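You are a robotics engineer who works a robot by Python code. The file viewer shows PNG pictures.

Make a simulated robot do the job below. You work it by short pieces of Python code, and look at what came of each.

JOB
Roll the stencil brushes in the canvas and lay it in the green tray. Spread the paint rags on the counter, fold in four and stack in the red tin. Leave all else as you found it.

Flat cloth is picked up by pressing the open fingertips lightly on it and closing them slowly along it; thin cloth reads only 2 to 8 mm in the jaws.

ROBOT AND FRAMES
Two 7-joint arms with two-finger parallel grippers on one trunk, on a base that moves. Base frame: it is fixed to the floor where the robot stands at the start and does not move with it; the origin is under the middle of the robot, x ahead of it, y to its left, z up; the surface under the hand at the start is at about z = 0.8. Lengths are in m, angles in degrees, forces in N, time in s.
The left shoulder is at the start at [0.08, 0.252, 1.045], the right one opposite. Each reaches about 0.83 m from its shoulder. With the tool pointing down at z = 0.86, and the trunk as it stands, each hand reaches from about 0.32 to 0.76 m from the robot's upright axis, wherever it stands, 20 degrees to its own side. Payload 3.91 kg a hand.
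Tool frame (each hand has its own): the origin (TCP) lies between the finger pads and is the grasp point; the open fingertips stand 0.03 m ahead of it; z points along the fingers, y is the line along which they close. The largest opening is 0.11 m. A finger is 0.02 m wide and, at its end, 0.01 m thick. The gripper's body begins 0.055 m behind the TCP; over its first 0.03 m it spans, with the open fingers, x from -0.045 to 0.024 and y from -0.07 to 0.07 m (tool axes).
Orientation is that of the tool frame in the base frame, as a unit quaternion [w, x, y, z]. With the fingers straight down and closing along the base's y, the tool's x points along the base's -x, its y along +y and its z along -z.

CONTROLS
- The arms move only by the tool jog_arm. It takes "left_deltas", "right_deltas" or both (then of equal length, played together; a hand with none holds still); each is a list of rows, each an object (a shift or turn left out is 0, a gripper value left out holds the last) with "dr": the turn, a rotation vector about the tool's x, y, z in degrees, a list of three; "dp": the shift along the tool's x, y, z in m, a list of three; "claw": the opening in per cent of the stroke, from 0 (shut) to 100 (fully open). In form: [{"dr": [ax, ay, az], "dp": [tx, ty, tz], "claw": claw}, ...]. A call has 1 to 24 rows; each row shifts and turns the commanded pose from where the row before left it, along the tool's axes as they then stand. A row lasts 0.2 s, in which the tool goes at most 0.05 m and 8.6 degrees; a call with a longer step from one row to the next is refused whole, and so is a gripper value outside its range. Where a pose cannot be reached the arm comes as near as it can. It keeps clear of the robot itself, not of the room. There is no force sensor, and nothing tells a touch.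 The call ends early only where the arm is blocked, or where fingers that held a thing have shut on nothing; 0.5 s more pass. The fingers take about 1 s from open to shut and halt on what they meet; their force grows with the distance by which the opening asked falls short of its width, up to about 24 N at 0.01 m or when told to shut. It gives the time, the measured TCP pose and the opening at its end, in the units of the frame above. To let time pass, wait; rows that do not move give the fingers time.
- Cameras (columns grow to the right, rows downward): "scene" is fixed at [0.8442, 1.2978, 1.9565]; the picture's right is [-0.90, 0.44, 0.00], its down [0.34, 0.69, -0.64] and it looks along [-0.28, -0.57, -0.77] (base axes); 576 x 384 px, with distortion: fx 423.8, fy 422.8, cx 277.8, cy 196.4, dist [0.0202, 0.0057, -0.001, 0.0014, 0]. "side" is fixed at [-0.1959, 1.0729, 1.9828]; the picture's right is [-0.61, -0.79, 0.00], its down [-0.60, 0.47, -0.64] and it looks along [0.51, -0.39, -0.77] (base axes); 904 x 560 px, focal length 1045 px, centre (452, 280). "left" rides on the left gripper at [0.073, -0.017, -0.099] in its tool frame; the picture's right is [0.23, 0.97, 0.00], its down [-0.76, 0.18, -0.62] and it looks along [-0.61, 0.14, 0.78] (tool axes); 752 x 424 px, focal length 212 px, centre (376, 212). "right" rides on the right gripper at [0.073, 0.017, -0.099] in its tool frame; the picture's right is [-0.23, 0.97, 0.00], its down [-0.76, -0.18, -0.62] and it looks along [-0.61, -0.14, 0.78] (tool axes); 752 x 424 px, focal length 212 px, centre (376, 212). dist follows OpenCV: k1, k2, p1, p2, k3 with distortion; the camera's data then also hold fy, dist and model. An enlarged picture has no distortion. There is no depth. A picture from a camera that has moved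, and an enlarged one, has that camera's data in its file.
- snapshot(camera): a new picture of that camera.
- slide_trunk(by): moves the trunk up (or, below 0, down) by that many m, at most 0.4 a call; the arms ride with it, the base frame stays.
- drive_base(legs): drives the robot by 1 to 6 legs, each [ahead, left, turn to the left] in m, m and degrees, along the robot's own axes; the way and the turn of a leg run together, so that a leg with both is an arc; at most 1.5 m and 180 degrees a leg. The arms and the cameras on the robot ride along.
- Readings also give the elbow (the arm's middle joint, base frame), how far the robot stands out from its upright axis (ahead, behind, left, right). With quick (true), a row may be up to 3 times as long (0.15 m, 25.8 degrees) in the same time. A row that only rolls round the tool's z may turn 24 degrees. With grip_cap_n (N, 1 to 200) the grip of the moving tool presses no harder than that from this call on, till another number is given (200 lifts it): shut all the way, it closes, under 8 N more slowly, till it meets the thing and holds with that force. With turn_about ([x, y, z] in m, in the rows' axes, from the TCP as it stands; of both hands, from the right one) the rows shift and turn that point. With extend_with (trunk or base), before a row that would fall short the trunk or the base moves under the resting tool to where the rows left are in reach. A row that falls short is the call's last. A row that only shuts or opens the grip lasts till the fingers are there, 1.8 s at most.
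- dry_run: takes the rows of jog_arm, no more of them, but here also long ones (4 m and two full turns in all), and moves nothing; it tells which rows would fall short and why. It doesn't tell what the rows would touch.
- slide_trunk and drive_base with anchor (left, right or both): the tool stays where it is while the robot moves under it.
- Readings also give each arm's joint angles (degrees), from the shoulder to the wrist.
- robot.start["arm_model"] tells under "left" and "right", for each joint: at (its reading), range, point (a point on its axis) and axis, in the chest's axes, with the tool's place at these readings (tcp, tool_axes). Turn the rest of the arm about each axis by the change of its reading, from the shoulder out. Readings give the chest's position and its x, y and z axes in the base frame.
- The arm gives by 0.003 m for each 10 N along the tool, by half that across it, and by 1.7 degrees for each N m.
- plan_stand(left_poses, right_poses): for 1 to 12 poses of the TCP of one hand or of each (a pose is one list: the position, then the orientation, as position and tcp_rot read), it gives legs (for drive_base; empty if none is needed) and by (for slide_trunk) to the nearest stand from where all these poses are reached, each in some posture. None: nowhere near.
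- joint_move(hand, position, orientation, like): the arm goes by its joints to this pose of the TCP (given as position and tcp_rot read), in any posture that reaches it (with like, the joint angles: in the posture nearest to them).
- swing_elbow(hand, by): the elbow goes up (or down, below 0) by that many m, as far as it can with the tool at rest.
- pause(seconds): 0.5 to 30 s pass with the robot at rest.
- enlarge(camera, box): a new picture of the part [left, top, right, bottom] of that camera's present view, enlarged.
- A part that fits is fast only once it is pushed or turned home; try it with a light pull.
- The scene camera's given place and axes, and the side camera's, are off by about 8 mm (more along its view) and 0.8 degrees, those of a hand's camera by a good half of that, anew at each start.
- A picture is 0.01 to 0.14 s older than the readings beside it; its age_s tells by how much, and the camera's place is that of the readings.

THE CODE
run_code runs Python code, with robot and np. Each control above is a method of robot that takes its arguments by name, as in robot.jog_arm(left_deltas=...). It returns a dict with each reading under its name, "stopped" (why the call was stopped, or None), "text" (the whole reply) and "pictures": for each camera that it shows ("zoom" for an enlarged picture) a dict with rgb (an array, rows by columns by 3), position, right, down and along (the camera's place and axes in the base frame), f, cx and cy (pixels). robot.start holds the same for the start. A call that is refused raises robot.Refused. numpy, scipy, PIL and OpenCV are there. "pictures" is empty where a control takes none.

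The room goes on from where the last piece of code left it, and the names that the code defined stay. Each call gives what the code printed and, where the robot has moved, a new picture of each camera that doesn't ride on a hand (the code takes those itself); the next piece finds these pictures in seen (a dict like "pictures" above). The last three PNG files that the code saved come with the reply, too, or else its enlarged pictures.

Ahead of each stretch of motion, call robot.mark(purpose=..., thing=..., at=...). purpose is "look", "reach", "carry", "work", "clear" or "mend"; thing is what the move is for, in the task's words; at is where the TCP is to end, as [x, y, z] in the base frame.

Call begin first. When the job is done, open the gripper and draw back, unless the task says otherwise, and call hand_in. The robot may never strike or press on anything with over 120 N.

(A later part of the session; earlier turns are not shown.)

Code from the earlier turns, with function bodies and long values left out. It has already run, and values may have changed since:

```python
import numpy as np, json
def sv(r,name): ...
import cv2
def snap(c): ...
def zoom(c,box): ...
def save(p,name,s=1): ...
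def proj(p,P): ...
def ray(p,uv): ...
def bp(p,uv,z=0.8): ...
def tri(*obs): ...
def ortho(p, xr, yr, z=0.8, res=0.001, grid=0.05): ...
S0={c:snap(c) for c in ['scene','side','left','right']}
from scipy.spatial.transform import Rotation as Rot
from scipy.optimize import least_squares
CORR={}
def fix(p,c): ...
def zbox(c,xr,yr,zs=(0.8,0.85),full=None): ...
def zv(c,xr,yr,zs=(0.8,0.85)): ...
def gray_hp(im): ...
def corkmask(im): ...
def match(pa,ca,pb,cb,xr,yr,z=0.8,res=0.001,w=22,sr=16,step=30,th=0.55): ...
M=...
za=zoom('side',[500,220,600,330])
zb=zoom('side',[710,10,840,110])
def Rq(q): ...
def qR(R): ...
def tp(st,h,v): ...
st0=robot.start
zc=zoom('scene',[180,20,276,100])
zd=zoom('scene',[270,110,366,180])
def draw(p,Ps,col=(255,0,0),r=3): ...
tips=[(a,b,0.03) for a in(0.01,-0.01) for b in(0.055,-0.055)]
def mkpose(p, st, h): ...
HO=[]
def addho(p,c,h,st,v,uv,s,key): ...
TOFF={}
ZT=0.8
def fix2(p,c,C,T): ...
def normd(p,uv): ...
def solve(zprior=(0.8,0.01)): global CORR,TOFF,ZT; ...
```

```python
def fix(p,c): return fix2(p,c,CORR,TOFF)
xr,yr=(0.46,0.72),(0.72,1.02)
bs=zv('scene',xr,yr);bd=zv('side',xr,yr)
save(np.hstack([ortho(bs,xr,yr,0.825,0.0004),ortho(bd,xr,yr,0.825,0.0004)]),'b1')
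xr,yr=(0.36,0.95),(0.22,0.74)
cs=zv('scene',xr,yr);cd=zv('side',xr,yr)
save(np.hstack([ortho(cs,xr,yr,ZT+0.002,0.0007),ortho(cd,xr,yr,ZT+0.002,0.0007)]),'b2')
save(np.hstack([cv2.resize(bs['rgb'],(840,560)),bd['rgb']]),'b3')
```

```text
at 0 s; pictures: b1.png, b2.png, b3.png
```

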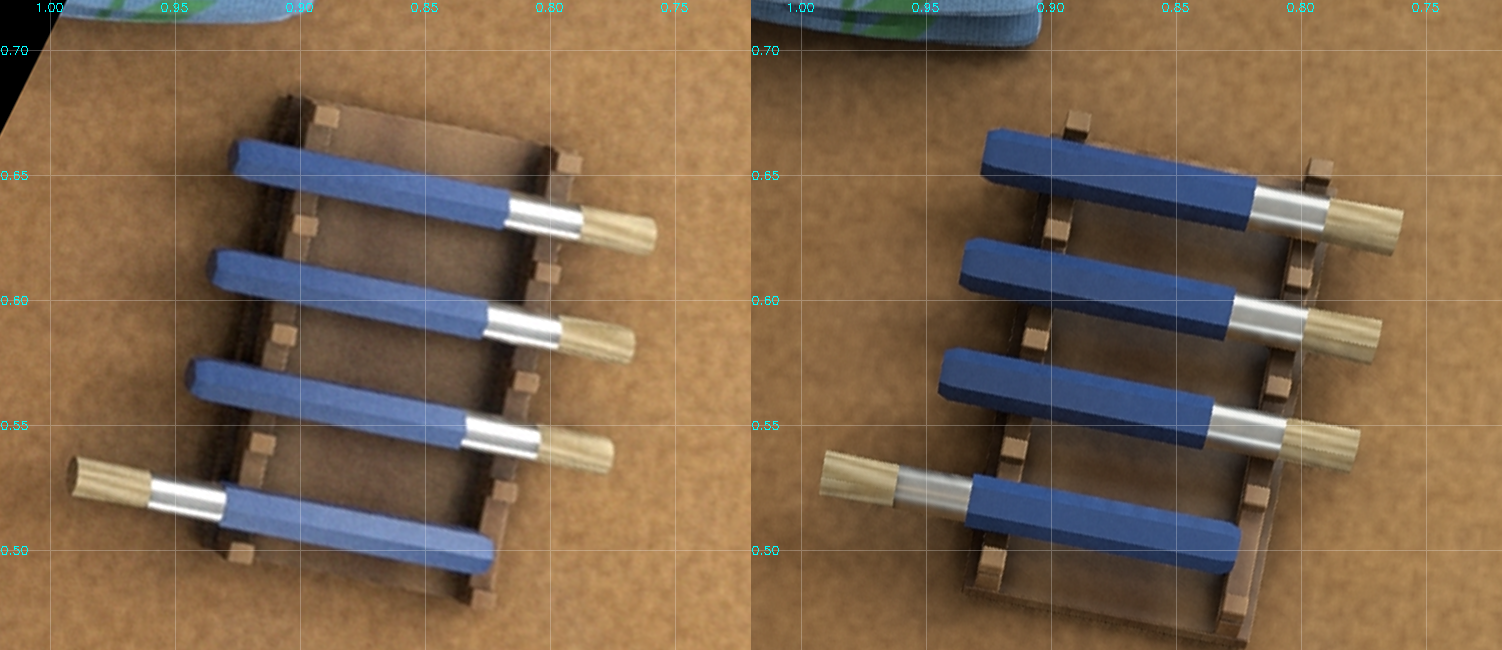

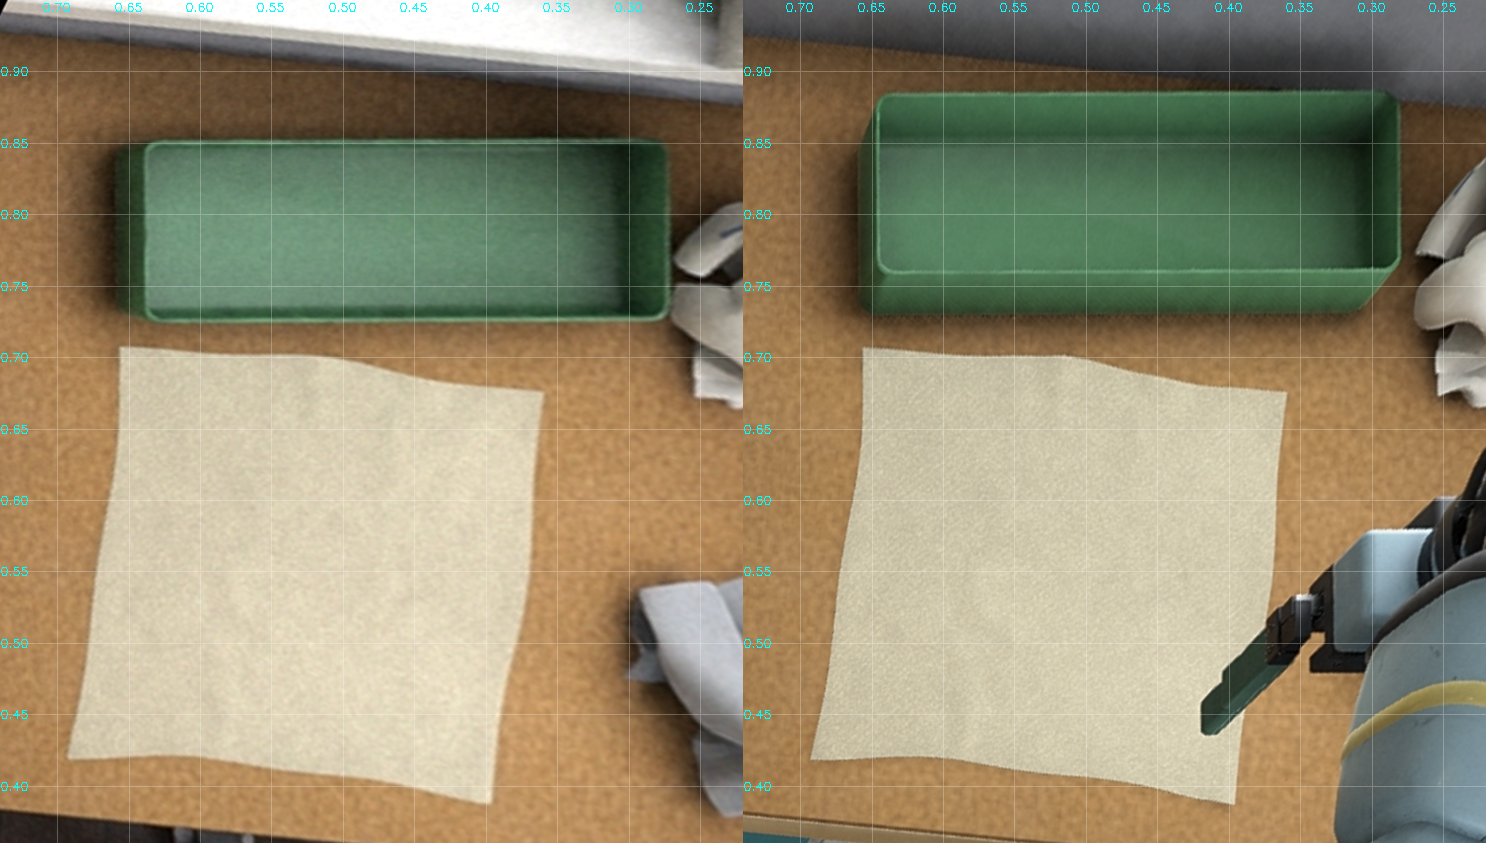

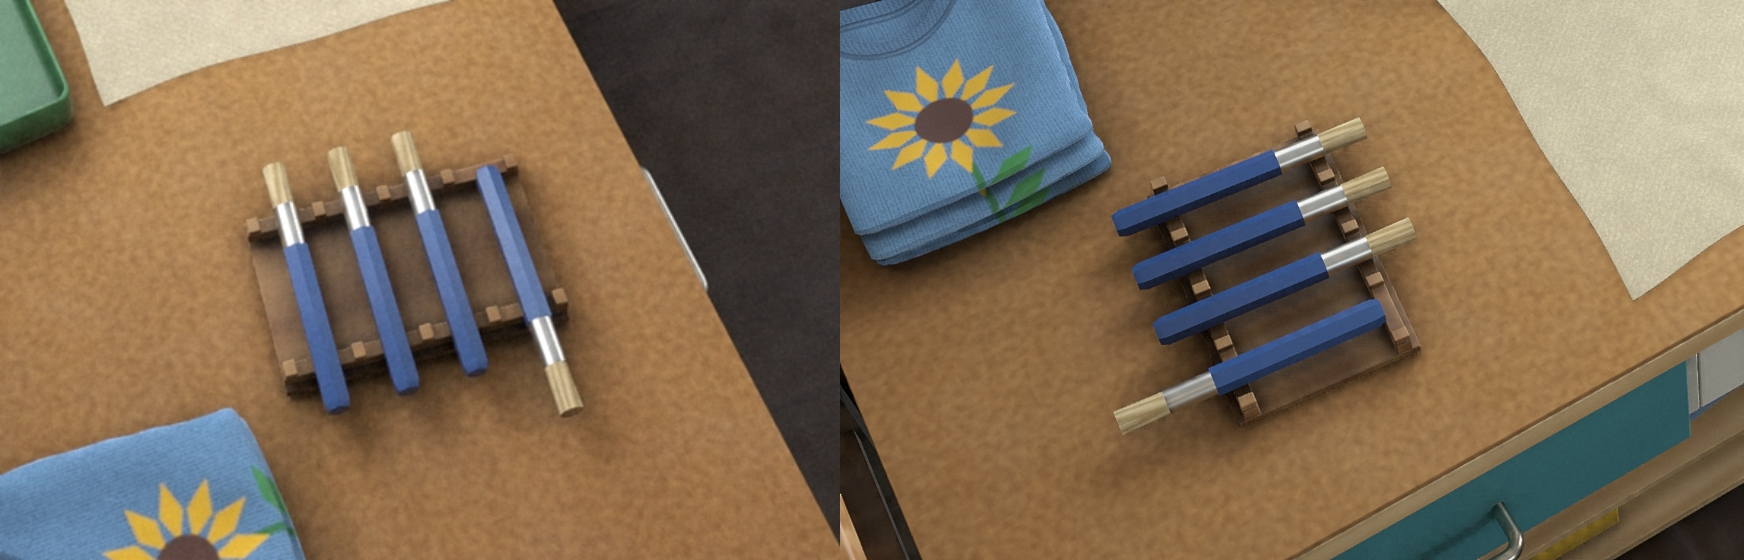

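```python
def otri(ps,xr,yr,z,res,uvs):
    return tri(*[(p,proj(p,[xr[1]-uv[1]*res,yr[1]-uv[0]*res,z])) for p,uv in zip(ps,uvs)])
xr,yr=(0.46,0.72),(0.72,1.02)
for a,b in [((581,222),(576,215)),((561,332),(556,325)),((540,442),(534,436)),((150,490),(145,479)),((509,213),(501,203)),((224,503),(219,500)),((327,116),(328,121)),((483,600),(484,603))]:
    print(otri([bs,bd],xr,yr,0.825,0.0004,[a,b]))
xr,yr=(0.36,0.95),(0.22,0.74)
print('tray',otri([cs,cd],xr,yr,ZT+0.002,0.0007,[(149,144),(881-743,98)]),otri([cs,cd],xr,yr,ZT+0.002,0.0007,[(665,317),(1396-743,266)]))
save(zoom('scene',[240,100,420,250]),'k1');save(zoom('side',[600,260,904,560]),'k2');save(zoom('scene',[255,310,315,355]),'k3')
```

```text
(array([0.63182151, 0.78987901, 0.82853296]), [0.0006, 0.0006])
(array([0.58796374, 0.79784302, 0.82850562]), [0.0006, 0.0006])
(array([0.54399579, 0.80631298, 0.82817593]), [0.0008, 0.0008])
(array([0.5254307 , 0.96202387, 0.83014197]), [0.0004, 0.0004])
(array([0.63563567, 0.81971797, 0.83014804]), [0.001, 0.001])
(array([0.51925522, 0.93183298, 0.82680508]), [0.0008, 0.0008])
(array([0.67332302, 0.88845152, 0.82281013]), [0.0, 0.0])
(array([0.47963078, 0.82619324, 0.82363773]), [0.0001, 0.0001])
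tray (array([0.84885456, 0.65637314, 0.84047803]), [0.0, 0.0]) (array([0.73192958, 0.30939719, 0.84387361]), [0.0002, 0.0002])
at 0 s; pictures: k1.png, k2.png, k3.png
```

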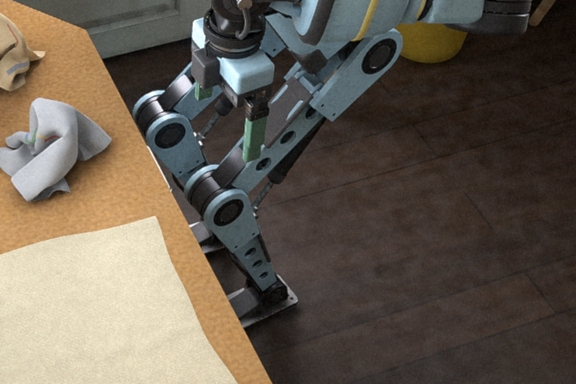

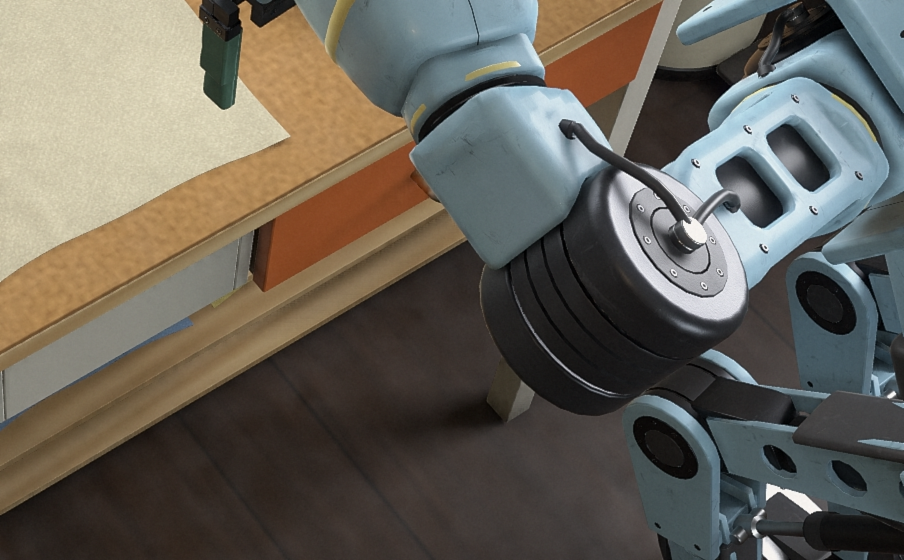

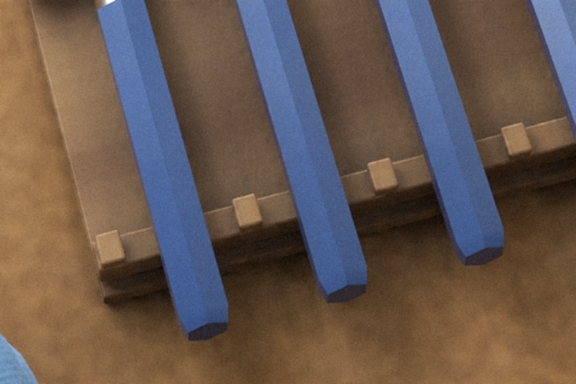

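```python
k1=fix(zoom('scene',[240,100,420,250]),'scene');k2=fix(zoom('side',[600,260,904,560]),'side')
print('knee',tri((k1,(228,210)),(k2,(664,448))),tri((k1,(170,136)),(k2,(826,301))))
print('foot',bp(k1,(297,302),0.02),bp(k1,(246,327),0.02),'table leg',bp(k2,(510,421),0))
AM=st0['arm_model']
def fk(h,q,ch):
    m=AM[h];R=np.eye(3);t=np.zeros(3);pts=[];axs=[]
    for i in range(7):
        a=np.array(m['axis'][i]);a=a/np.linalg.norm(a);p=np.array(m['point'][i])
        pts.append(R@p+t);axs.append(R@a)
        Ri=Rot.from_rotvec(a*np.radians(q[i]-m['at'][i])).as_matrix()
        t=R@(p-Ri@p)+t;R=R@Ri
    cp,cR=ch
    return cp+cR@(R@np.array(m['tcp'])+t),cR@R@np.array(m['tool_axes']).T,[cp+cR@p for p in pts],[cR@a for a in axs]
def chest(st): return np.array(st['chest position']),np.array(st['chest axes']).T
for h in['left','right']:
    P,R,pts,_=fk(h,st0[h+'_joint angles'],chest(st0));print(P,np.round(R,2),np.round(pts,3))
def ik(h,P,R,ch,q0,w=0.002):
    lo,hi=np.array(AM[h]['range']).T;q=np.clip(np.array(q0,float),lo+2,hi-2)
    for it in range(80):
        p,r,pts,axs=fk(h,q,ch)
        e=np.r_[P-p,0.2*Rot.from_matrix(R@r.T).as_rotvec()]
        if np.linalg.norm(e)<3e-4: break
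        J=np.array([np.r_[np.cross(a,p-o),0.2*a] for a,o in zip(axs,pts)]).T
        for k in range(3):
            dq=J.T@np.linalg.solve(J@J.T+w**2*25*np.eye(6),e)
            bad=((q<=lo+2)&(dq<0))|((q>=hi-2)&(dq>0))
            if not bad.any(): break
            J[:,bad]=0
        dq=np.degrees(dq);dq*=min(1,15/(abs(dq).max()+1e-9));q=np.clip(q+dq,lo+2,hi-2)
    return q,np.linalg.norm(e),pts[3]
def Rz(a): return Rot.from_euler('z',a,degrees=True).as_matrix()
def Ry(a): return Rot.from_euler('y',a,degrees=True).as_matrix()
def Rx(a): return Rot.from_euler('x',a,degrees=True).as_matrix()
R0=np.diag([-1.,1,-1])
def ori(yaw=0,fwd=0,side=0,base=0):
    # fingers down, spun by yaw; fwd>0: fingertips point ahead; side>0: fingertips point left; all in a frame turned by base
    return Rz(base)@Ry(-fwd)@Rx(side)@Rz(yaw)@R0
print(np.round(ori(0,30,0)[:,2],2),np.round(ori(0,0,30)[:,2],2))
def pose(P,R): return [float(v) for v in list(P)+qR(R)]
for fw in(0,-20,-35,-45):
  for x in (0.6,0.68):
    r=robot.plan_stand(left_poses=[pose((0.43,0.66,0.83),ori(0,45)),pose((x,0.63,0.85),ori(0,fw))],right_poses=[pose((0.41,0.43,0.83),ori(0,45)),pose((x,0.40,0.85),ori(0,fw))])
    print(fw,x,r['text'])
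```

```text
knee (array([0.11775501, 0.16102695, 0.44346139]), [0.0026, 0.0026]) (array([ 0.1235616 , -0.06863652,  0.43899635]), [0.0011, 0.0011])
foot [-0.09166752  0.14296323  0.02      ] [0.04298197 0.15226398 0.02      ] table leg [0.33544569 0.01142973 0.        ]
[0.32807526 0.47540709 1.0526227 ] [[-1.   -0.   -0.01]
 [-0.    1.   -0.01]
 [ 0.01 -0.   -1.  ]] [[0.08  0.182 1.045]
 [0.08  0.252 1.045]
 [0.059 0.342 1.082]
 [0.038 0.556 1.177]
 [0.136 0.548 1.208]
 [0.329 0.476 1.243]
 [0.329 0.476 1.188]]
[0.43379463 0.0256776  1.06698354] [[-1.  0. -0.]
 [ 0.  1.  0.]
 [ 0.  0. -1.]] [[ 0.08  -0.182  1.045]
 [ 0.08  -0.252  1.045]
 [ 0.167 -0.267  1.091]
 [ 0.374 -0.273  1.202]
 [ 0.411 -0.181  1.229]
 [ 0.434  0.025  1.257]
 [ 0.434  0.025  1.202]]
[ 0.5   0.   -0.87] [ 0.    0.5  -0.87]
0 0.6 legs: [[0.075, 0.525, 0.0]]
by: 0.1
0 0.68 legs: [[0.075, 0.525, 0.0]]
by: 0.1
-20 0.6 legs: [[0.075, 0.525, 0.0]]
by: 0.1
-20 0.68 legs: None
by: None
-35 0.6 legs: [[0.075, 0.525, 0.0]]
by: 0.1
-35 0.68 legs: None
by: None
-45 0.6 legs: None
by: None
-45 0.68 legs: None
by: None
at 0 s; pictures: scene, side, 038_zoom.png, 039_zoom.png
```

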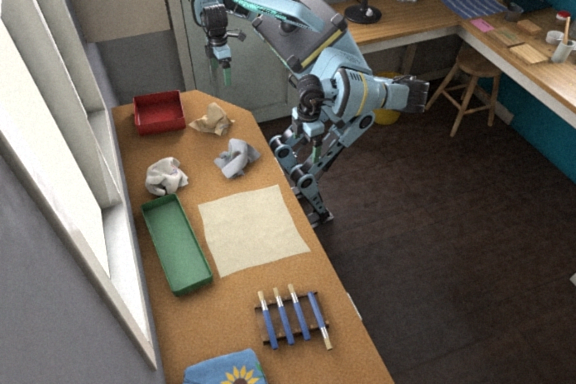

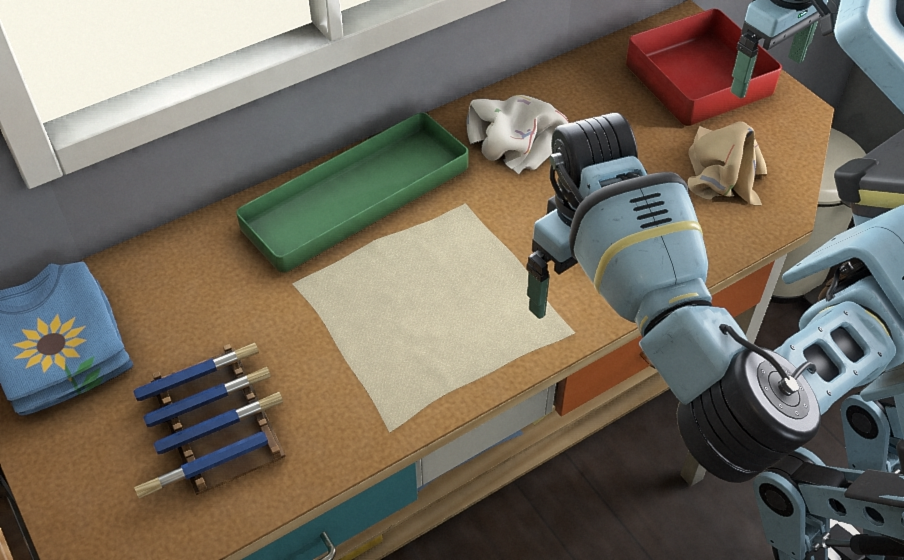

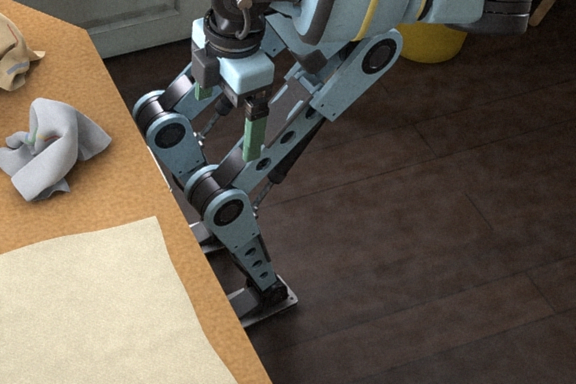

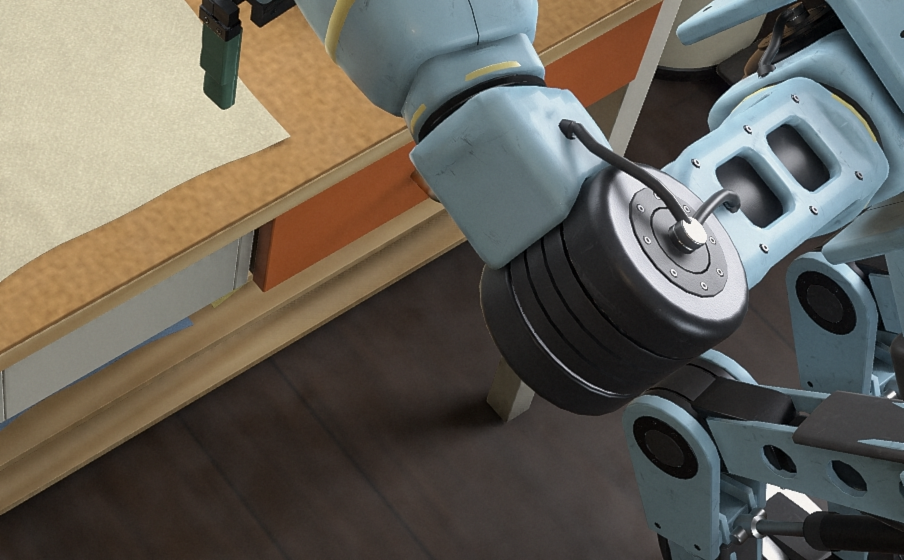

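```python
def chest_at(st,x,y,hd,dz=0,dpitch=0):
    cp,cR=chest(st);bx,by,bh=st['robot x, y, heading']
    Rr=Rz(hd-bh);return Rr@(cp-[bx,by,0])+[x,y,dz],Rr@cR@Ry(dpitch)
CH=-6.6
U=Rz(CH)@[1,0,0];V=Rz(CH)@[0,1,0];Z=np.array([0,0,1.])
C0=np.array([0.404,0.544,ZT])  # middle of the canvas's near edge
def cv_(u,v,z=0): return C0+u*U+v*V+z*Z
def tcp(tip,R): return np.array(tip)-0.03*R[:,2]
for dz in(0,0.1):
    ch=chest_at(st0,0.09,0.57,CH,dz)
    for h,s in(('left',1),('right',-1)):
        q=st0[h+'_joint angles'];print(dz,h)
        seq=[(cv_(0.012,s*0.11,0.1),ori(0,20,0,CH)),(cv_(0.012,s*0.11),ori(0,40,0,CH)),(cv_(0.1,s*0.11,0.1),ori(0,0,0,CH)),(cv_(0.17,s*0.11,0.01),ori(0,-30,0,CH)),(cv_(0.28,s*0.11),ori(0,0,0,CH)),(cv_(0.28,s*0.11),ori(0,-12,0,CH)),(cv_(0.15,s*0.11,0.15),ori(0,25,0,CH)),(cv_(0.06,s*0.11,0.01),ori(0,50,0,CH))]
        for P,R in seq:
            q,e,el=ik(h,tcp(P,R),R,ch,q);print('  ',np.round(q),round(e,4),np.round(el,2))
print(robot.plan_stand(left_poses=[pose(tcp(cv_(0.012,0.11),ori(0,40,0,CH)),ori(0,40,0,CH)),pose(tcp(cv_(0.17,0.11,0.01),ori(0,-30,0,CH)),ori(0,-30,0,CH)),pose(tcp(cv_(0.28,0.11),ori(0,0,0,CH)),ori(0,0,0,CH))],right_poses=[pose(tcp(cv_(0.012,-0.11),ori(0,40,0,CH)),ori(0,40,0,CH)),pose(tcp(cv_(0.17,-0.11,0.01),ori(0,-30,0,CH)),ori(0,-30,0,CH)),pose(tcp(cv_(0.28,-0.11),ori(0,0,0,CH)),ori(0,0,0,CH))])['text'])
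```

```text
0 left
   [-41. 145.  95. 142.  96. -94. 110.] 0.0382 [0.47 0.94 1.19]
   [-64. 145.  82. 142.  55. -96. 108.] 0.0939 [0.51 0.94 1.  ]
   [-52. 144.  99. 122. 100. -98.  87.] 0.0002 [0.5  0.95 1.07]
   [-54. 145.  81.  87. 116. -93.  61.] 0.0665 [0.51 0.94 1.01]
   [-53. 145.  81.  88.  93. -80.  62.] 0.0714 [0.51 0.94 1.02]
   [-54. 145.  81.  79. 102. -84.  57.] 0.1006 [0.51 0.94 1.02]
   [-32. 142.  85. 128.  87. -86.  91.] 0.0001 [0.48 0.96 1.16]
   [ -64.  145.   85.  142.   46. -113.  107.] 0.1011 [0.51 0.94 1.01]
0 right
   [152.  24. -97. 142.  96. -83. 116.] 0.0193 [0.41 0.16 1.19]
   [ 151.   -9. -123.  142.   67.  -83.  156.] 0.05 [0.44 0.35 1.18]
   [ 159.   27. -115.  119.  115.  -70.   81.] 0.0 [0.38 0.15 1.21]
   [ 135.   16. -117.   77.  132.  -88.   50.] 0.0 [0.45 0.2  1.1 ]
   [ 140.   15. -121.   78.  113.  -69.   54.] 0.0 [0.45 0.21 1.12]
   [ 135.   10. -119.   62.  122.  -82.   43.] 0.0 [0.46 0.24 1.1 ]
   [ 168.   27. -115.  126.   95.  -67.   93.] 0.0 [0.35 0.15 1.25]
   [ 159.  -16. -133.  142.   57.  -81.  166.] 0.0375 [0.42 0.39 1.21]
0.1 left
   [-64. 145.  89. 142.  71. -96. 107.] 0.043 [0.51 0.94 1.11]
   [-64. 145.  51. 142.  19. -81. 122.] 0.0666 [0.5  0.94 1.09]
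   [-44. 145.  71. 124.  93. -75.  86.] 0.0 [0.5  0.94 1.2 ]
   [-64. 145.  79.  92. 108. -81.  56.] 0.0542 [0.5  0.94 1.1 ]
   [-64. 145.  81.  92.  82. -67.  59.] 0.0521 [0.5  0.94 1.1 ]
   [-64. 145.  81.  87.  93. -70.  52.] 0.0733 [0.51 0.94 1.1 ]
   [-46. 143.  80. 132.  69. -84.  97.] 0.0 [0.5  0.95 1.2 ]
   [-64. 145.  48. 142.   5. -87. 124.] 0.0501 [0.5  0.95 1.09]
0.1 right
   [ 144.   17. -114.  142.   75.  -76.  126.] 0.0243 [0.44 0.2  1.25]
   [ 127.   -6. -140.  142.   36.  -97.  162.] 0.0088 [0.48 0.32 1.14]
   [ 154.   21. -128.  121.  105.  -55.   85.] 0.0001 [0.41 0.18 1.29]
   [ 127.   12. -125.   71.  131.  -79.   45.] 0.0 [0.47 0.22 1.15]
   [ 132.   10. -130.   73.  113.  -57.   53.] 0.0 [0.47 0.23 1.18]
   [ 126.    6. -126.   56.  123.  -72.   39.] 0.0 [0.47 0.26 1.15]
   [ 168.   15. -134.  129.   81.  -49.  110.] 0.0 [0.38 0.21 1.36]
   [ 130.   -7. -145.  140.   29.  -99.  164.] 0.0 [0.48 0.32 1.16]
legs: [[0.15, 0.45, 0.0]]
by: 0.2
at 0 s; pictures: scene, side
```

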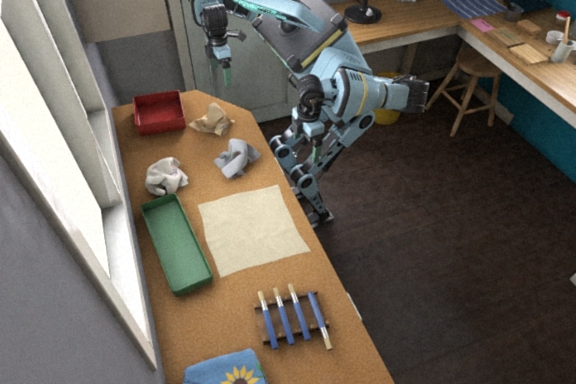

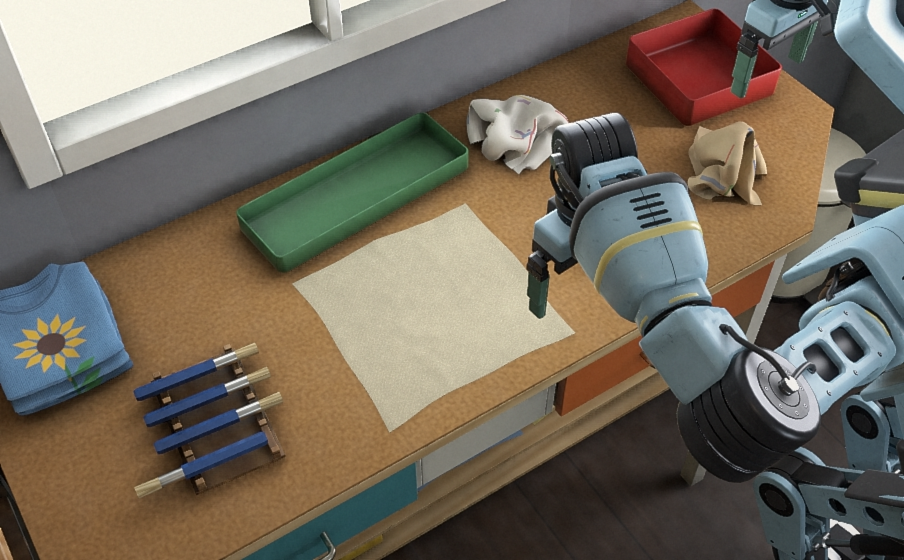

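```python
robot.mark(purpose='reach',thing='stencil brushes',at=[0.51,0.895,0.93])
st=robot.slide_trunk(by=0.1);print(st['text'])
CH1=st
for xb in(0.03,0.06,0.09):
    ch=chest_at(st,xb,0.57,CH)
    for h,s in(('left',1),('right',-1)):
        q=[100,30,-80,100,100,-70,70];print(xb,h)
        seq=[(cv_(0.012,s*0.11,0.1),ori(0,20,0,CH)),(cv_(0.012,s*0.11),ori(0,35,0,CH)),(cv_(0.17,s*0.11,0.01),ori(0,-30,0,CH)),(cv_(0.28,s*0.11),ori(0,0,0,CH)),(cv_(0.06,s*0.11,0.01),ori(0,50,0,CH))]
        for P,R in seq:
            q,e,el=ik(h,tcp(P,R),R,ch,q);print('  ',np.round(q),round(e,4),np.round(el,2))
```

```text
t: 1.8
left_position: [0.3281, 0.476, 1.1516]
left_tcp_rot: [-0.003, -0.002, 1.0, -0.003]
left_grip_width: 0.11
left_joint angles: [49.5, 111.0, -1.5, 113.5, 117.8, -102.3, 22.2]
left_elbow: [0.0431, 0.5631, 1.2639]
right_position: [0.4339, 0.0262, 1.166]
right_tcp_rot: [0.001, 0.003, 1.0, 0.002]
right_grip_width: 0.11
right_joint angles: [127.3, 3.9, -65.8, 85.8, 100.2, -115.1, 86.8]
right_elbow: [0.388, -0.248, 1.22]
trunk travel left (down, up): [-0.407, 0.108]
robot x, y, heading: [-0.0026, 0.0039, 0.1]
stands out: [0.48, 0.29, 0.64, 0.32]
chest position: [0.0444, -0.0, 1.1521]
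chest axes: [[0.8973, -0.0001, -0.4414], [0.0001, 1.0, -0.0001], [0.4414, 0.0, 0.8973]]
0.03 left
   [115.  39. -96. 140.  64. -90. 102.] 0.0003 [0.42 0.96 1.13]
   [ 101.   35. -114.  139.   24.  -93.  113.] 0.0 [0.42 0.94 1.06]
   [ 107.    9. -101.   43.  110. -100.   34.] 0.0 [0.45 0.79 1.08]
   [ 110.   10. -104.   46.   96.  -75.   36.] 0.0 [0.45 0.8  1.1 ]
   [ 107.   30. -125.  135.   10.  -94.  121.] 0.0001 [0.43 0.92 1.08]
0.03 right
   [116.  30. -97. 136.  65. -91. 107.] 0.0002 [0.35 0.14 1.14]
   [ 104.   25. -116.  135.   29.  -94.  119.] 0.0 [0.35 0.16 1.06]
   [ 106.    2. -101.   35.  110. -100.   34.] 0.0 [0.39 0.29 1.08]
   [ 109.    3. -105.   39.   98.  -75.   36.] 0.0 [0.39 0.28 1.1 ]
   [ 111.   19. -127.  131.   17.  -95.  129.] 0.0 [0.37 0.19 1.1 ]
0.06 left
   [ 121.   35. -103.  142.   68.  -87.  109.] 0.011 [0.46 0.94 1.16]
   [ 109.   27. -125.  142.   26.  -94.  126.] 0.0042 [0.47 0.9  1.09]
   [ 112.   14. -111.   58.  119.  -92.   40.] 0.0001 [0.49 0.82 1.11]
   [ 116.   14. -114.   60.  102.  -69.   43.] 0.0 [0.49 0.82 1.13]
   [ 113.   22. -135.  139.   13.  -98.  134.] 0.0001 [0.48 0.87 1.1 ]
0.06 right
   [115.  29. -97. 141.  65. -93. 112.] 0.0 [0.38 0.14 1.14]
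   [ 104.   23. -118.  139.   28.  -98.  124.] 0.0 [0.39 0.17 1.06]
   [ 108.    9. -102.   53.  112.  -96.   43.] 0.0 [0.42 0.24 1.09]
   [ 111.   10. -106.   55.   96.  -74.   45.] 0.0 [0.42 0.24 1.11]
   [ 109.   18. -128.  135.   16. -101.  131.] 0.0 [0.4  0.19 1.08]
0.09 left
   [ 130.   28. -110.  142.   74.  -82.  116.] 0.0283 [0.5 0.9 1.2]
   [ 118.   11. -136.  142.   33.  -92.  145.] 0.0182 [0.52 0.81 1.13]
   [ 119.   15. -124.   69.  129.  -82.   42.] 0.0 [0.52 0.83 1.15]
   [ 124.   14. -128.   70.  112.  -60.   48.] 0.0 [0.52 0.83 1.17]
   [ 119.    8. -143.  142.   19. -101.  151.] 0.0002 [0.52 0.8  1.14]
0.09 right
   [ 120.   25. -101.  142.   70.  -92.  118.] 0.015 [0.42 0.16 1.16]
   [ 108.   16. -126.  142.   30. -100.  135.] 0.0036 [0.44 0.2  1.08]
   [ 112.   14. -110.   66.  118.  -89.   47.] 0.0 [0.44 0.22 1.11]
   [ 116.   13. -114.   67.  100.  -68.   52.] 0.0 [0.45 0.22 1.13]
   [ 112.   11. -134.  139.   19. -105.  141.] 0.0 [0.45 0.23 1.1 ]
at 2 s; pictures: scene, side
```

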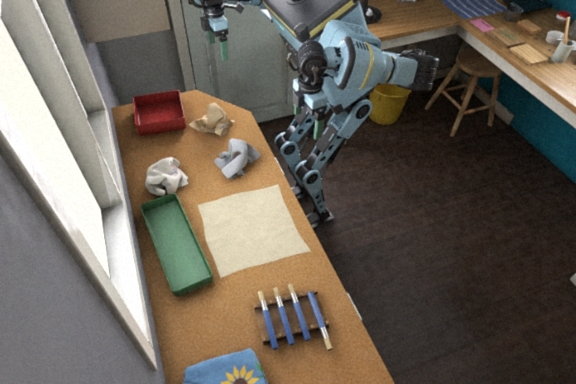

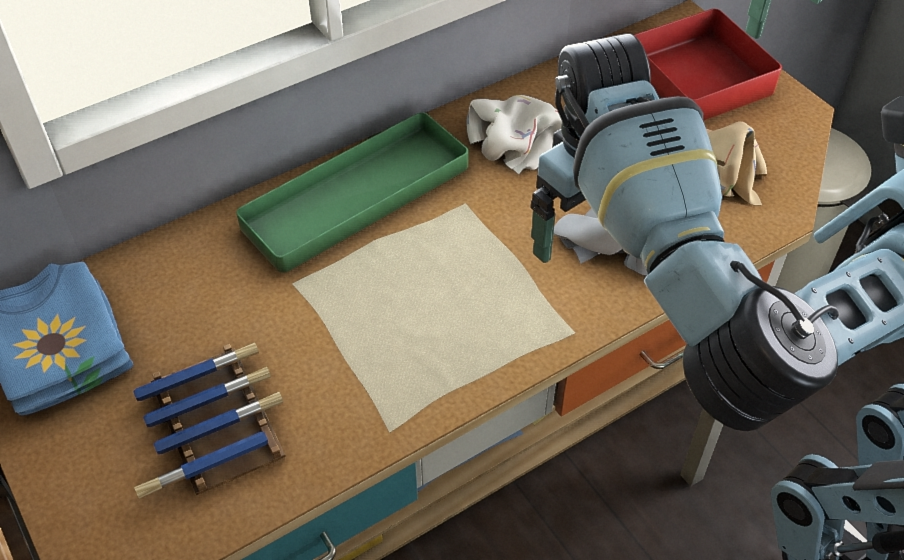

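```python
NK=[0]
def hsnap(h):
    r=robot.snapshot(camera=h);p=r['pictures'][h];NK[0]+=1;p['key']=h[0].upper()+str(NK[0]);return p
REF=[] # start-time references of the bare counter
regs=[((0.3,0.65),(-0.3,0.1)),((0.6,0.9),(-0.3,0.15)),((0.3,0.75),(0.05,0.42)),((0.35,0.7),(0.62,1.1)),((0.65,0.95),(0.6,0.95))]
for xr,yr in regs: REF.append((xr,yr,zoom('scene',zbox('scene',xr,yr))))
def addm(p,h):
    global M
    n=0
    for xr,yr,a in REF:
        m=match(a,'scene',p,h,xr,yr,z=ZT,sr=12);M+=m;n+=len(m)
    return n
pr1=hsnap('right');pl1=hsnap('left');print(addm(pr1,'right'),addm(pl1,'left'))
print(robot.snapshot(camera='left').keys())
th=np.radians(CH-0.1);D=np.array([0.055+0.0026,0.585-0.0039])
leg=Rz(-(CH-0.1)/2)[:2,:2]@D
robot.mark(purpose='reach',thing='stencil brushes',at=[0.44,1.01,1.15])
st=robot.drive_base(legs=[[float(leg[0]),float(leg[1]),CH-0.1]]);print(leg,st['text'])
pr2=hsnap('right');pl2=hsnap('left');print(addm(pr2,'right'),addm(pl2,'left'))
solve()
save(np.vstack([pl2['rgb'],pr2['rgb']]),'hands',1.3)
```

```text
86 63
dict_keys(['stopped', 'text', 'taken', 'pictures'])
[0.02354487 0.58347289] t: 7.2
left_position: [0.4396, 1.023, 1.1521]
left_tcp_rot: [-0.002, 0.057, 0.998, -0.003]
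left_grip_width: 0.11
left_joint angles: [49.6, 111.0, -1.5, 113.5, 117.8, -102.3, 22.2]
left_elbow: [0.1671, 1.1421, 1.2639]
right_position: [0.4916, 0.5637, 1.1666]
right_tcp_rot: [0.0, 0.062, 0.998, 0.001]
right_grip_width: 0.11
right_joint angles: [127.4, 3.9, -65.8, 85.6, 100.4, -115.2, 86.7]
right_elbow: [0.413, 0.296, 1.22]
trunk travel left (down, up): [-0.406, 0.108]
robot x, y, heading: [0.0597, 0.5899, -6.9]
stands out: [0.48, 0.29, 0.64, 0.32]
chest position: [0.1016, 0.5838, 1.1519]
chest axes: [[0.8912, -0.1067, -0.4409], [0.1184, 0.993, -0.001], [0.4379, -0.0513, 0.8976]]
58 45
z 0.8012 +- 0.0015 [1.25, 1.06, 0.89]
scene [ 0.32  0.22 -0.12] [ 4.7  8.4 15.6]
side [-0.41  0.2   0.4 ] [-3.3  0.9  9.4]
left [ 0.01  0.04 -0.07] [-0.7  0.6  4. ]
right [ 0.01  0.03 -0.11] [-0.8 -4.8  8.9]
L0 [ 2.6  1.6 -2.2] [-0.05  0.07 -0.02]
L2 [ 2.8  1.1 -3.1] [-0.03  0.07 -0.02]
L4 [ 1.  -2.5 -2.9] [-0.03  0.04 -0.02]
R0 [-2.   0.7  4. ] [-0.08  0.11  0.22]
R1 [-1.3  0.5  3.5] [-0.09 -0.07  0.13]
R3 [-3.1 -3.2  3.6] [-0.06  0.01  0.15]
at 7 s; pictures: scene, side, hands.png
```

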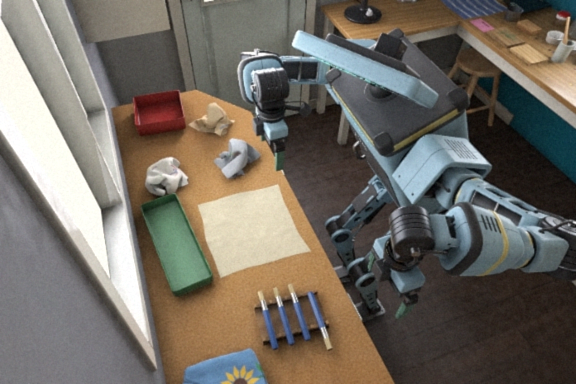

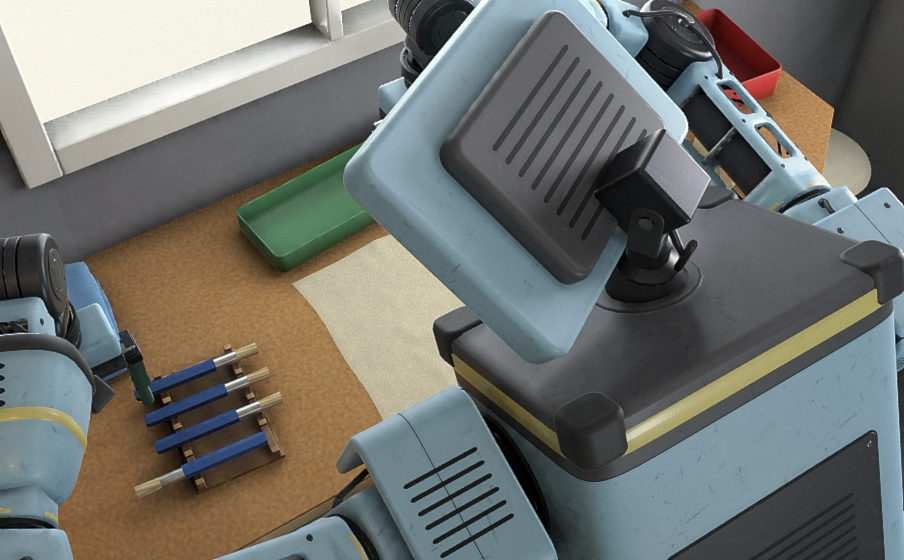

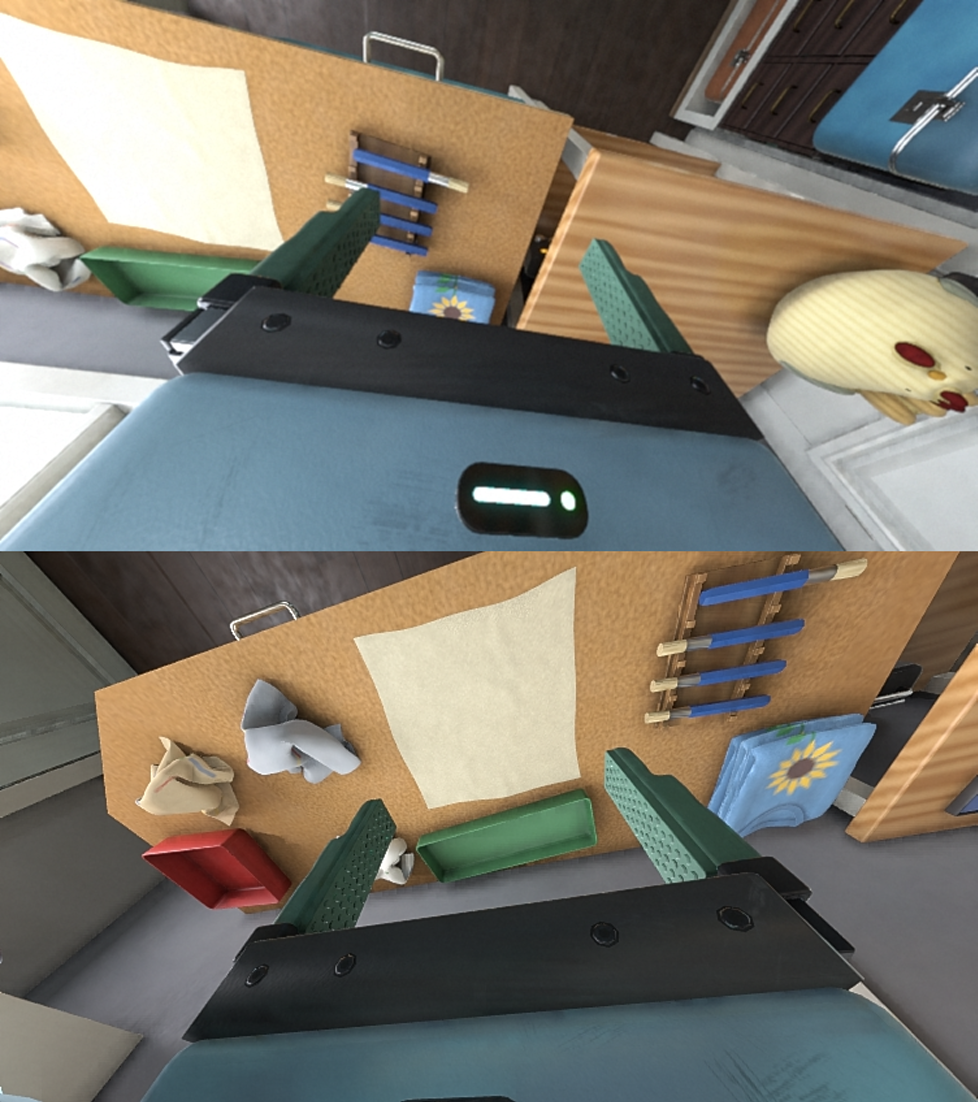

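```python
from scipy.interpolate import PchipInterpolator,CubicHermiteSpline
def fix(p,c):
    raw=p.get('raw',p);q=fix2(raw,c,CORR,TOFF);q['raw']=raw;return q
def refix(p,c):
    q=dict(p)
    for k in('position','right','down','along'): q[k]=S0[c][k]
    q.pop('raw',None);return fix(q,c)
xr,yr=(0.46,0.72),(0.72,1.02)
def o2p(p,xr,yr,z,res,uv): return proj(p,[xr[1]-uv[1]*res,yr[1]-uv[0]*res,z])
bs2,bd2=refix(bs,'scene'),refix(bd,'side')
FB=[tri((bs2,o2p(bs,xr,yr,0.825,0.0004,a)),(bd2,o2p(bd,xr,yr,0.825,0.0004,b)))[0] for a,b in [((581,222),(576,215)),((561,332),(556,325)),((540,442),(534,436)),((150,490),(145,479))]]
print(np.round(FB,4))
xr,yr=(0.36,0.95),(0.22,0.74);cs2=refix(cs,'scene')
CC=np.array([bp(cs2,o2p(cs,xr,yr,0.8049,0.0007,a),ZT+0.002) for a in[(120,347),(543,393),(491,804),(68,759)]]);print(np.round(CC,4))
BA=Rz(-10.2)@[0,1,0]
GB=[FB[i]+(0.07 if i<3 else -0.07)*BA for i in range(4)]
for g in GB: g[2]=np.mean([f[2] for f in FB])
print(np.round(GB,4))
CMD={};OPEN={}
def sync(st,hs=('left','right')):
    for h in hs: CMD[h]=(np.array(st[h+'_position']),Rq(st[h+'_tcp_rot']))
sync(st);OPEN={'left':0.11,'right':0.11};ST=st
def herm(t,y):
    y=np.array(y,float)
    d=PchipInterpolator(t,y,axis=0).derivative()(t) if len(t)>2 else np.zeros_like(y)
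    d[0]=0;d[-1]=0
    if len(t)>1: d[0]=0.6*(y[1]-y[0])/(t[1]-t[0]);d[-1]=0.3*(y[-1]-y[-2])/(t[-1]-t[-2])
    return CubicHermiteSpline(t,y,d,axis=0)
def plan(h,knots):
    # knots: (rows, TCP, R, opening in m or None)
    P0,Ra=CMD[h];t=[0];Ps=[P0];Rs=[Ra];Ws=[OPEN[h]]
    for n,P,R,w in knots:
        t.append(t[-1]+n);Ps.append(Ps[-1] if P is None else np.array(P,float));Rs.append(Rs[-1] if R is None else R);Ws.append(Ws[-1] if w is None else w)
    fp=herm(t,Ps);rv=[Rot.from_matrix(Rs[i].T@Rs[i+1]).as_rotvec() for i in range(len(knots))]
    ca=np.r_[0,np.cumsum([np.linalg.norm(v)+1e-9 for v in rv])];fa=herm(t,ca)
    rows=[];P,R,W=P0,Ra,OPEN[h];poses=[]
    for k in range(1,t[-1]+1):
        i=np.searchsorted(t,k)-1;Pn=fp(k);Rn=Rs[i]@Rot.from_rotvec(rv[i]*np.clip((fa(k)-ca[i])/(ca[i+1]-ca[i]),0,1)).as_matrix()
        Wn=Ws[i]+(Ws[i+1]-Ws[i])*(k-t[i])/(t[i+1]-t[i])
        row={}
        dp=R.T@(Pn-P);dr=np.degrees(Rot.from_matrix(R.T@Rn).as_rotvec())
        row['dp']=[round(float(v),6) for v in dp];row['dr']=[round(float(v),4) for v in dr]
        if abs(Wn-W)>=0.0032 or (k==t[i+1] and abs(Wn-W)>1e-6): row['claw']=float(np.clip(Wn/0.11*100,0,100));W=Wn
        rows.append(row);P,R=Pn,Rn;poses.append((P,R))
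    return rows,(P,R),W,poses
def report(st):
    for h in('left','right'):
        P,R=np.array(st[h+'_position']),Rq(st[h+'_tcp_rot'])
        print(h,np.round(P,4),'off mm',np.round((P-CMD[h][0])*1000,1),'deg',np.round(np.degrees(Rot.from_matrix(R@CMD[h][1].T).as_rotvec()),1),'w',st[h+'_grip_width'],st[h+'_joint angles'])
    if st['stopped']: print('STOPPED',st['stopped'])
def go(L=None,R=None,dry=False,**kw):
    global ST
    a={};e={}
    for h,k in(('left',L),('right',R)):
        if k: a[h+'_deltas'],c,w,_=plan(h,k);e[h]=(c,w)
    n=max(len(v) for v in a.values())
    for k in a: a[k]+=[{'dp':[0,0,0]}]*(n-len(a[k]))
    mp=max(np.linalg.norm(r.get('dp',0)) for v in a.values() for r in v);mr=max(np.linalg.norm(r.get('dr',0)) for v in a.values() for r in v)
    if dry:
        print('rows',n,'max step',round(mp,4),round(mr,1));print(robot.dry_run(**a)['text']);return
    st=robot.jog_arm(**a,**kw);ST=st
    for h in e: CMD[h],OPEN[h]=e[h]
    report(st)
    if st['stopped']: print(st['text']);sync(st,e.keys());raise RuntimeError('stopped')
    return st
RB=ori(-90,0,0,-10.2)
ch=chest(st)
Ppre=GB[3]+[0,0,0.025+0.06]
for q0 in([100,30,-80,100,100,-70,-30],[80,40,-60,100,80,-80,-30],st['left_joint angles']):
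    q,e,el=ik('left',Ppre,RB,ch,q0);print(np.round(q),e,np.round(el,2))
go(L=[(14,Ppre,RB,0.036)],R=[(14,tcp(cv_(0.0,-0.26,0.16),ori(0,20,0,CH)),ori(0,20,0,CH),None)],dry=True)
```

```text
[[0.6329 0.7935 0.8269]
 [0.5889 0.8014 0.8269]
 [0.5447 0.8099 0.8266]
 [0.526  0.9662 0.8286]]
[[0.7086 0.6592 0.8032]
 [0.6765 0.3619 0.8032]
 [0.3877 0.3982 0.8032]
 [0.4191 0.6955 0.8032]]
[[0.6453 0.8624 0.8273]
 [0.6013 0.8703 0.8273]
 [0.5571 0.8788 0.8273]
 [0.5136 0.8973 0.8273]]
[106.  73. -86. 120.  85. -87. -47.] 7.046588153131453e-07 [0.31 1.13 1.12]
[ 83.  71. -59. 120.  81. -94. -48.] 1.0748192055983555e-06 [0.3  1.12 1.08]
[-18. 122.  24. 120.  99. -59. -48.] 0.0001696753590168944 [0.33 1.09 1.26]
rows 14 max step 0.0322 8.6
right hand would fall short: row 11, 12, 13, 14 (row 11: joint 4 at its end (1 is at the shoulder); short by 0.021 m and 1.0 degrees; the last pose is in reach with the trunk moved by 0.1 m; with extend_with the robot looks for a place from which the rows are in reach)
at 7 s; pictures: scene, side
```

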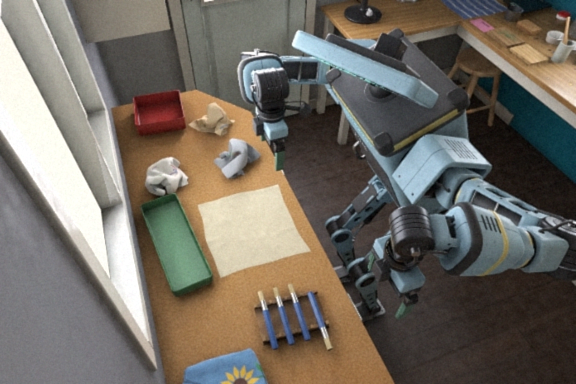

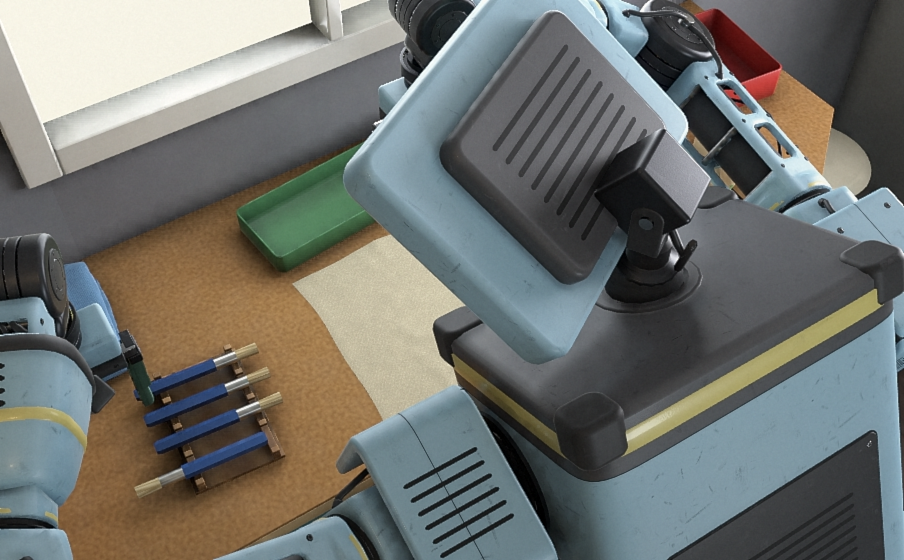

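```python
Ppre=GB[3]+[0,0,0.025+0.10]
robot.mark(purpose='reach',thing='stencil brush',at=[float(v) for v in Ppre])
st=robot.joint_move(hand='left',position=[float(v) for v in Ppre],orientation=[float(v) for v in qR(RB)],like=[85,55,-65,118,80,-90,-45])
CMD['left']=(Ppre,RB);ST=st;report(st)
Rw=ori(0,10,0,CH);Pw=tcp(cv_(0.07,-0.24,0.13),Rw)
go(R=[(10,Pw,Rw,0.045)],dry=True)
def locate(h,p=None,verbose=True):
    # where the tool truly stands against the counter's map: returns picture (corrected), offset
    p=p or hsnap(h);ms=[]
    c0=np.array(p['position']);
    for xr,yr,a in REF: ms+=match(a,'scene',p,h,xr,yr,z=ZT,sr=12,step=20,w=18)
    if len(ms)<6:
        print('few matches',len(ms));return fix(p,h),None
    W=np.array([m[6] for m in ms]);uv=np.array([m[5] for m in ms]);n=np.array([normd(p,u) for u in uv])
    def f(x):
        q=fix2(p,h,CORR,{p['key']:x});d=n@np.stack([q['right'],q['down'],q['along']])
        hit=(q['position']+d*((ZT-q['position'][2])/d[:,2])[:,None])
        return np.r_[((hit-W)[:,:2]/0.0006).ravel(),x[:3]/0.004,x[3:]/np.radians(0.3)]
    s=least_squares(f,np.zeros(6),loss='cauchy',f_scale=1.5,x_scale=0.003);TOFF[p['key']]=s.x
    sd=np.sqrt(np.diag(np.linalg.inv(s.jac.T@s.jac)))
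    tip=tp(ST,h,(0,0,0.03));off=s.x[:3]+np.cross(s.x[3:],tip-c0)
    if verbose: print(h,'n',len(ms),'tip offset mm',np.round(off*1000,1),'rot',np.round(np.degrees(s.x[3:]),2),'sd',np.round(sd[:3]*1000,1),'rms',round(float(np.median(abs(s.fun[:-6]))),2))
    return fix(p,h),off
pl,offL=locate('left')
im=draw(pl,[g for g in GB]+[f for f in FB]);save(im,'l',1.6)
```

```text
left [0.5135 0.8969 0.9519] off mm [-0.1 -0.4 -0.4] deg [-0.1 -0.1  0.1] w 0.11 [87.5, 71.5, -57.1, 120.6, 85.2, -99.0, -47.2]
right [0.4915 0.5622 1.1665] off mm [-0.1 -1.5 -0.1] deg [0.  0.1 0. ] w 0.11 [127.3, 3.9, -65.8, 85.6, 100.4, -115.2, 86.7]
rows 10 max step 0.0433 1.3
every row is in reach
left n 122 tip offset mm [-0.5 -3.4 -2.6] rot [ 0.31  0.04 -0.23] sd [0.2 0.3 0.2] rms 0.18
at 10 s; pictures: scene, side, l.png
```

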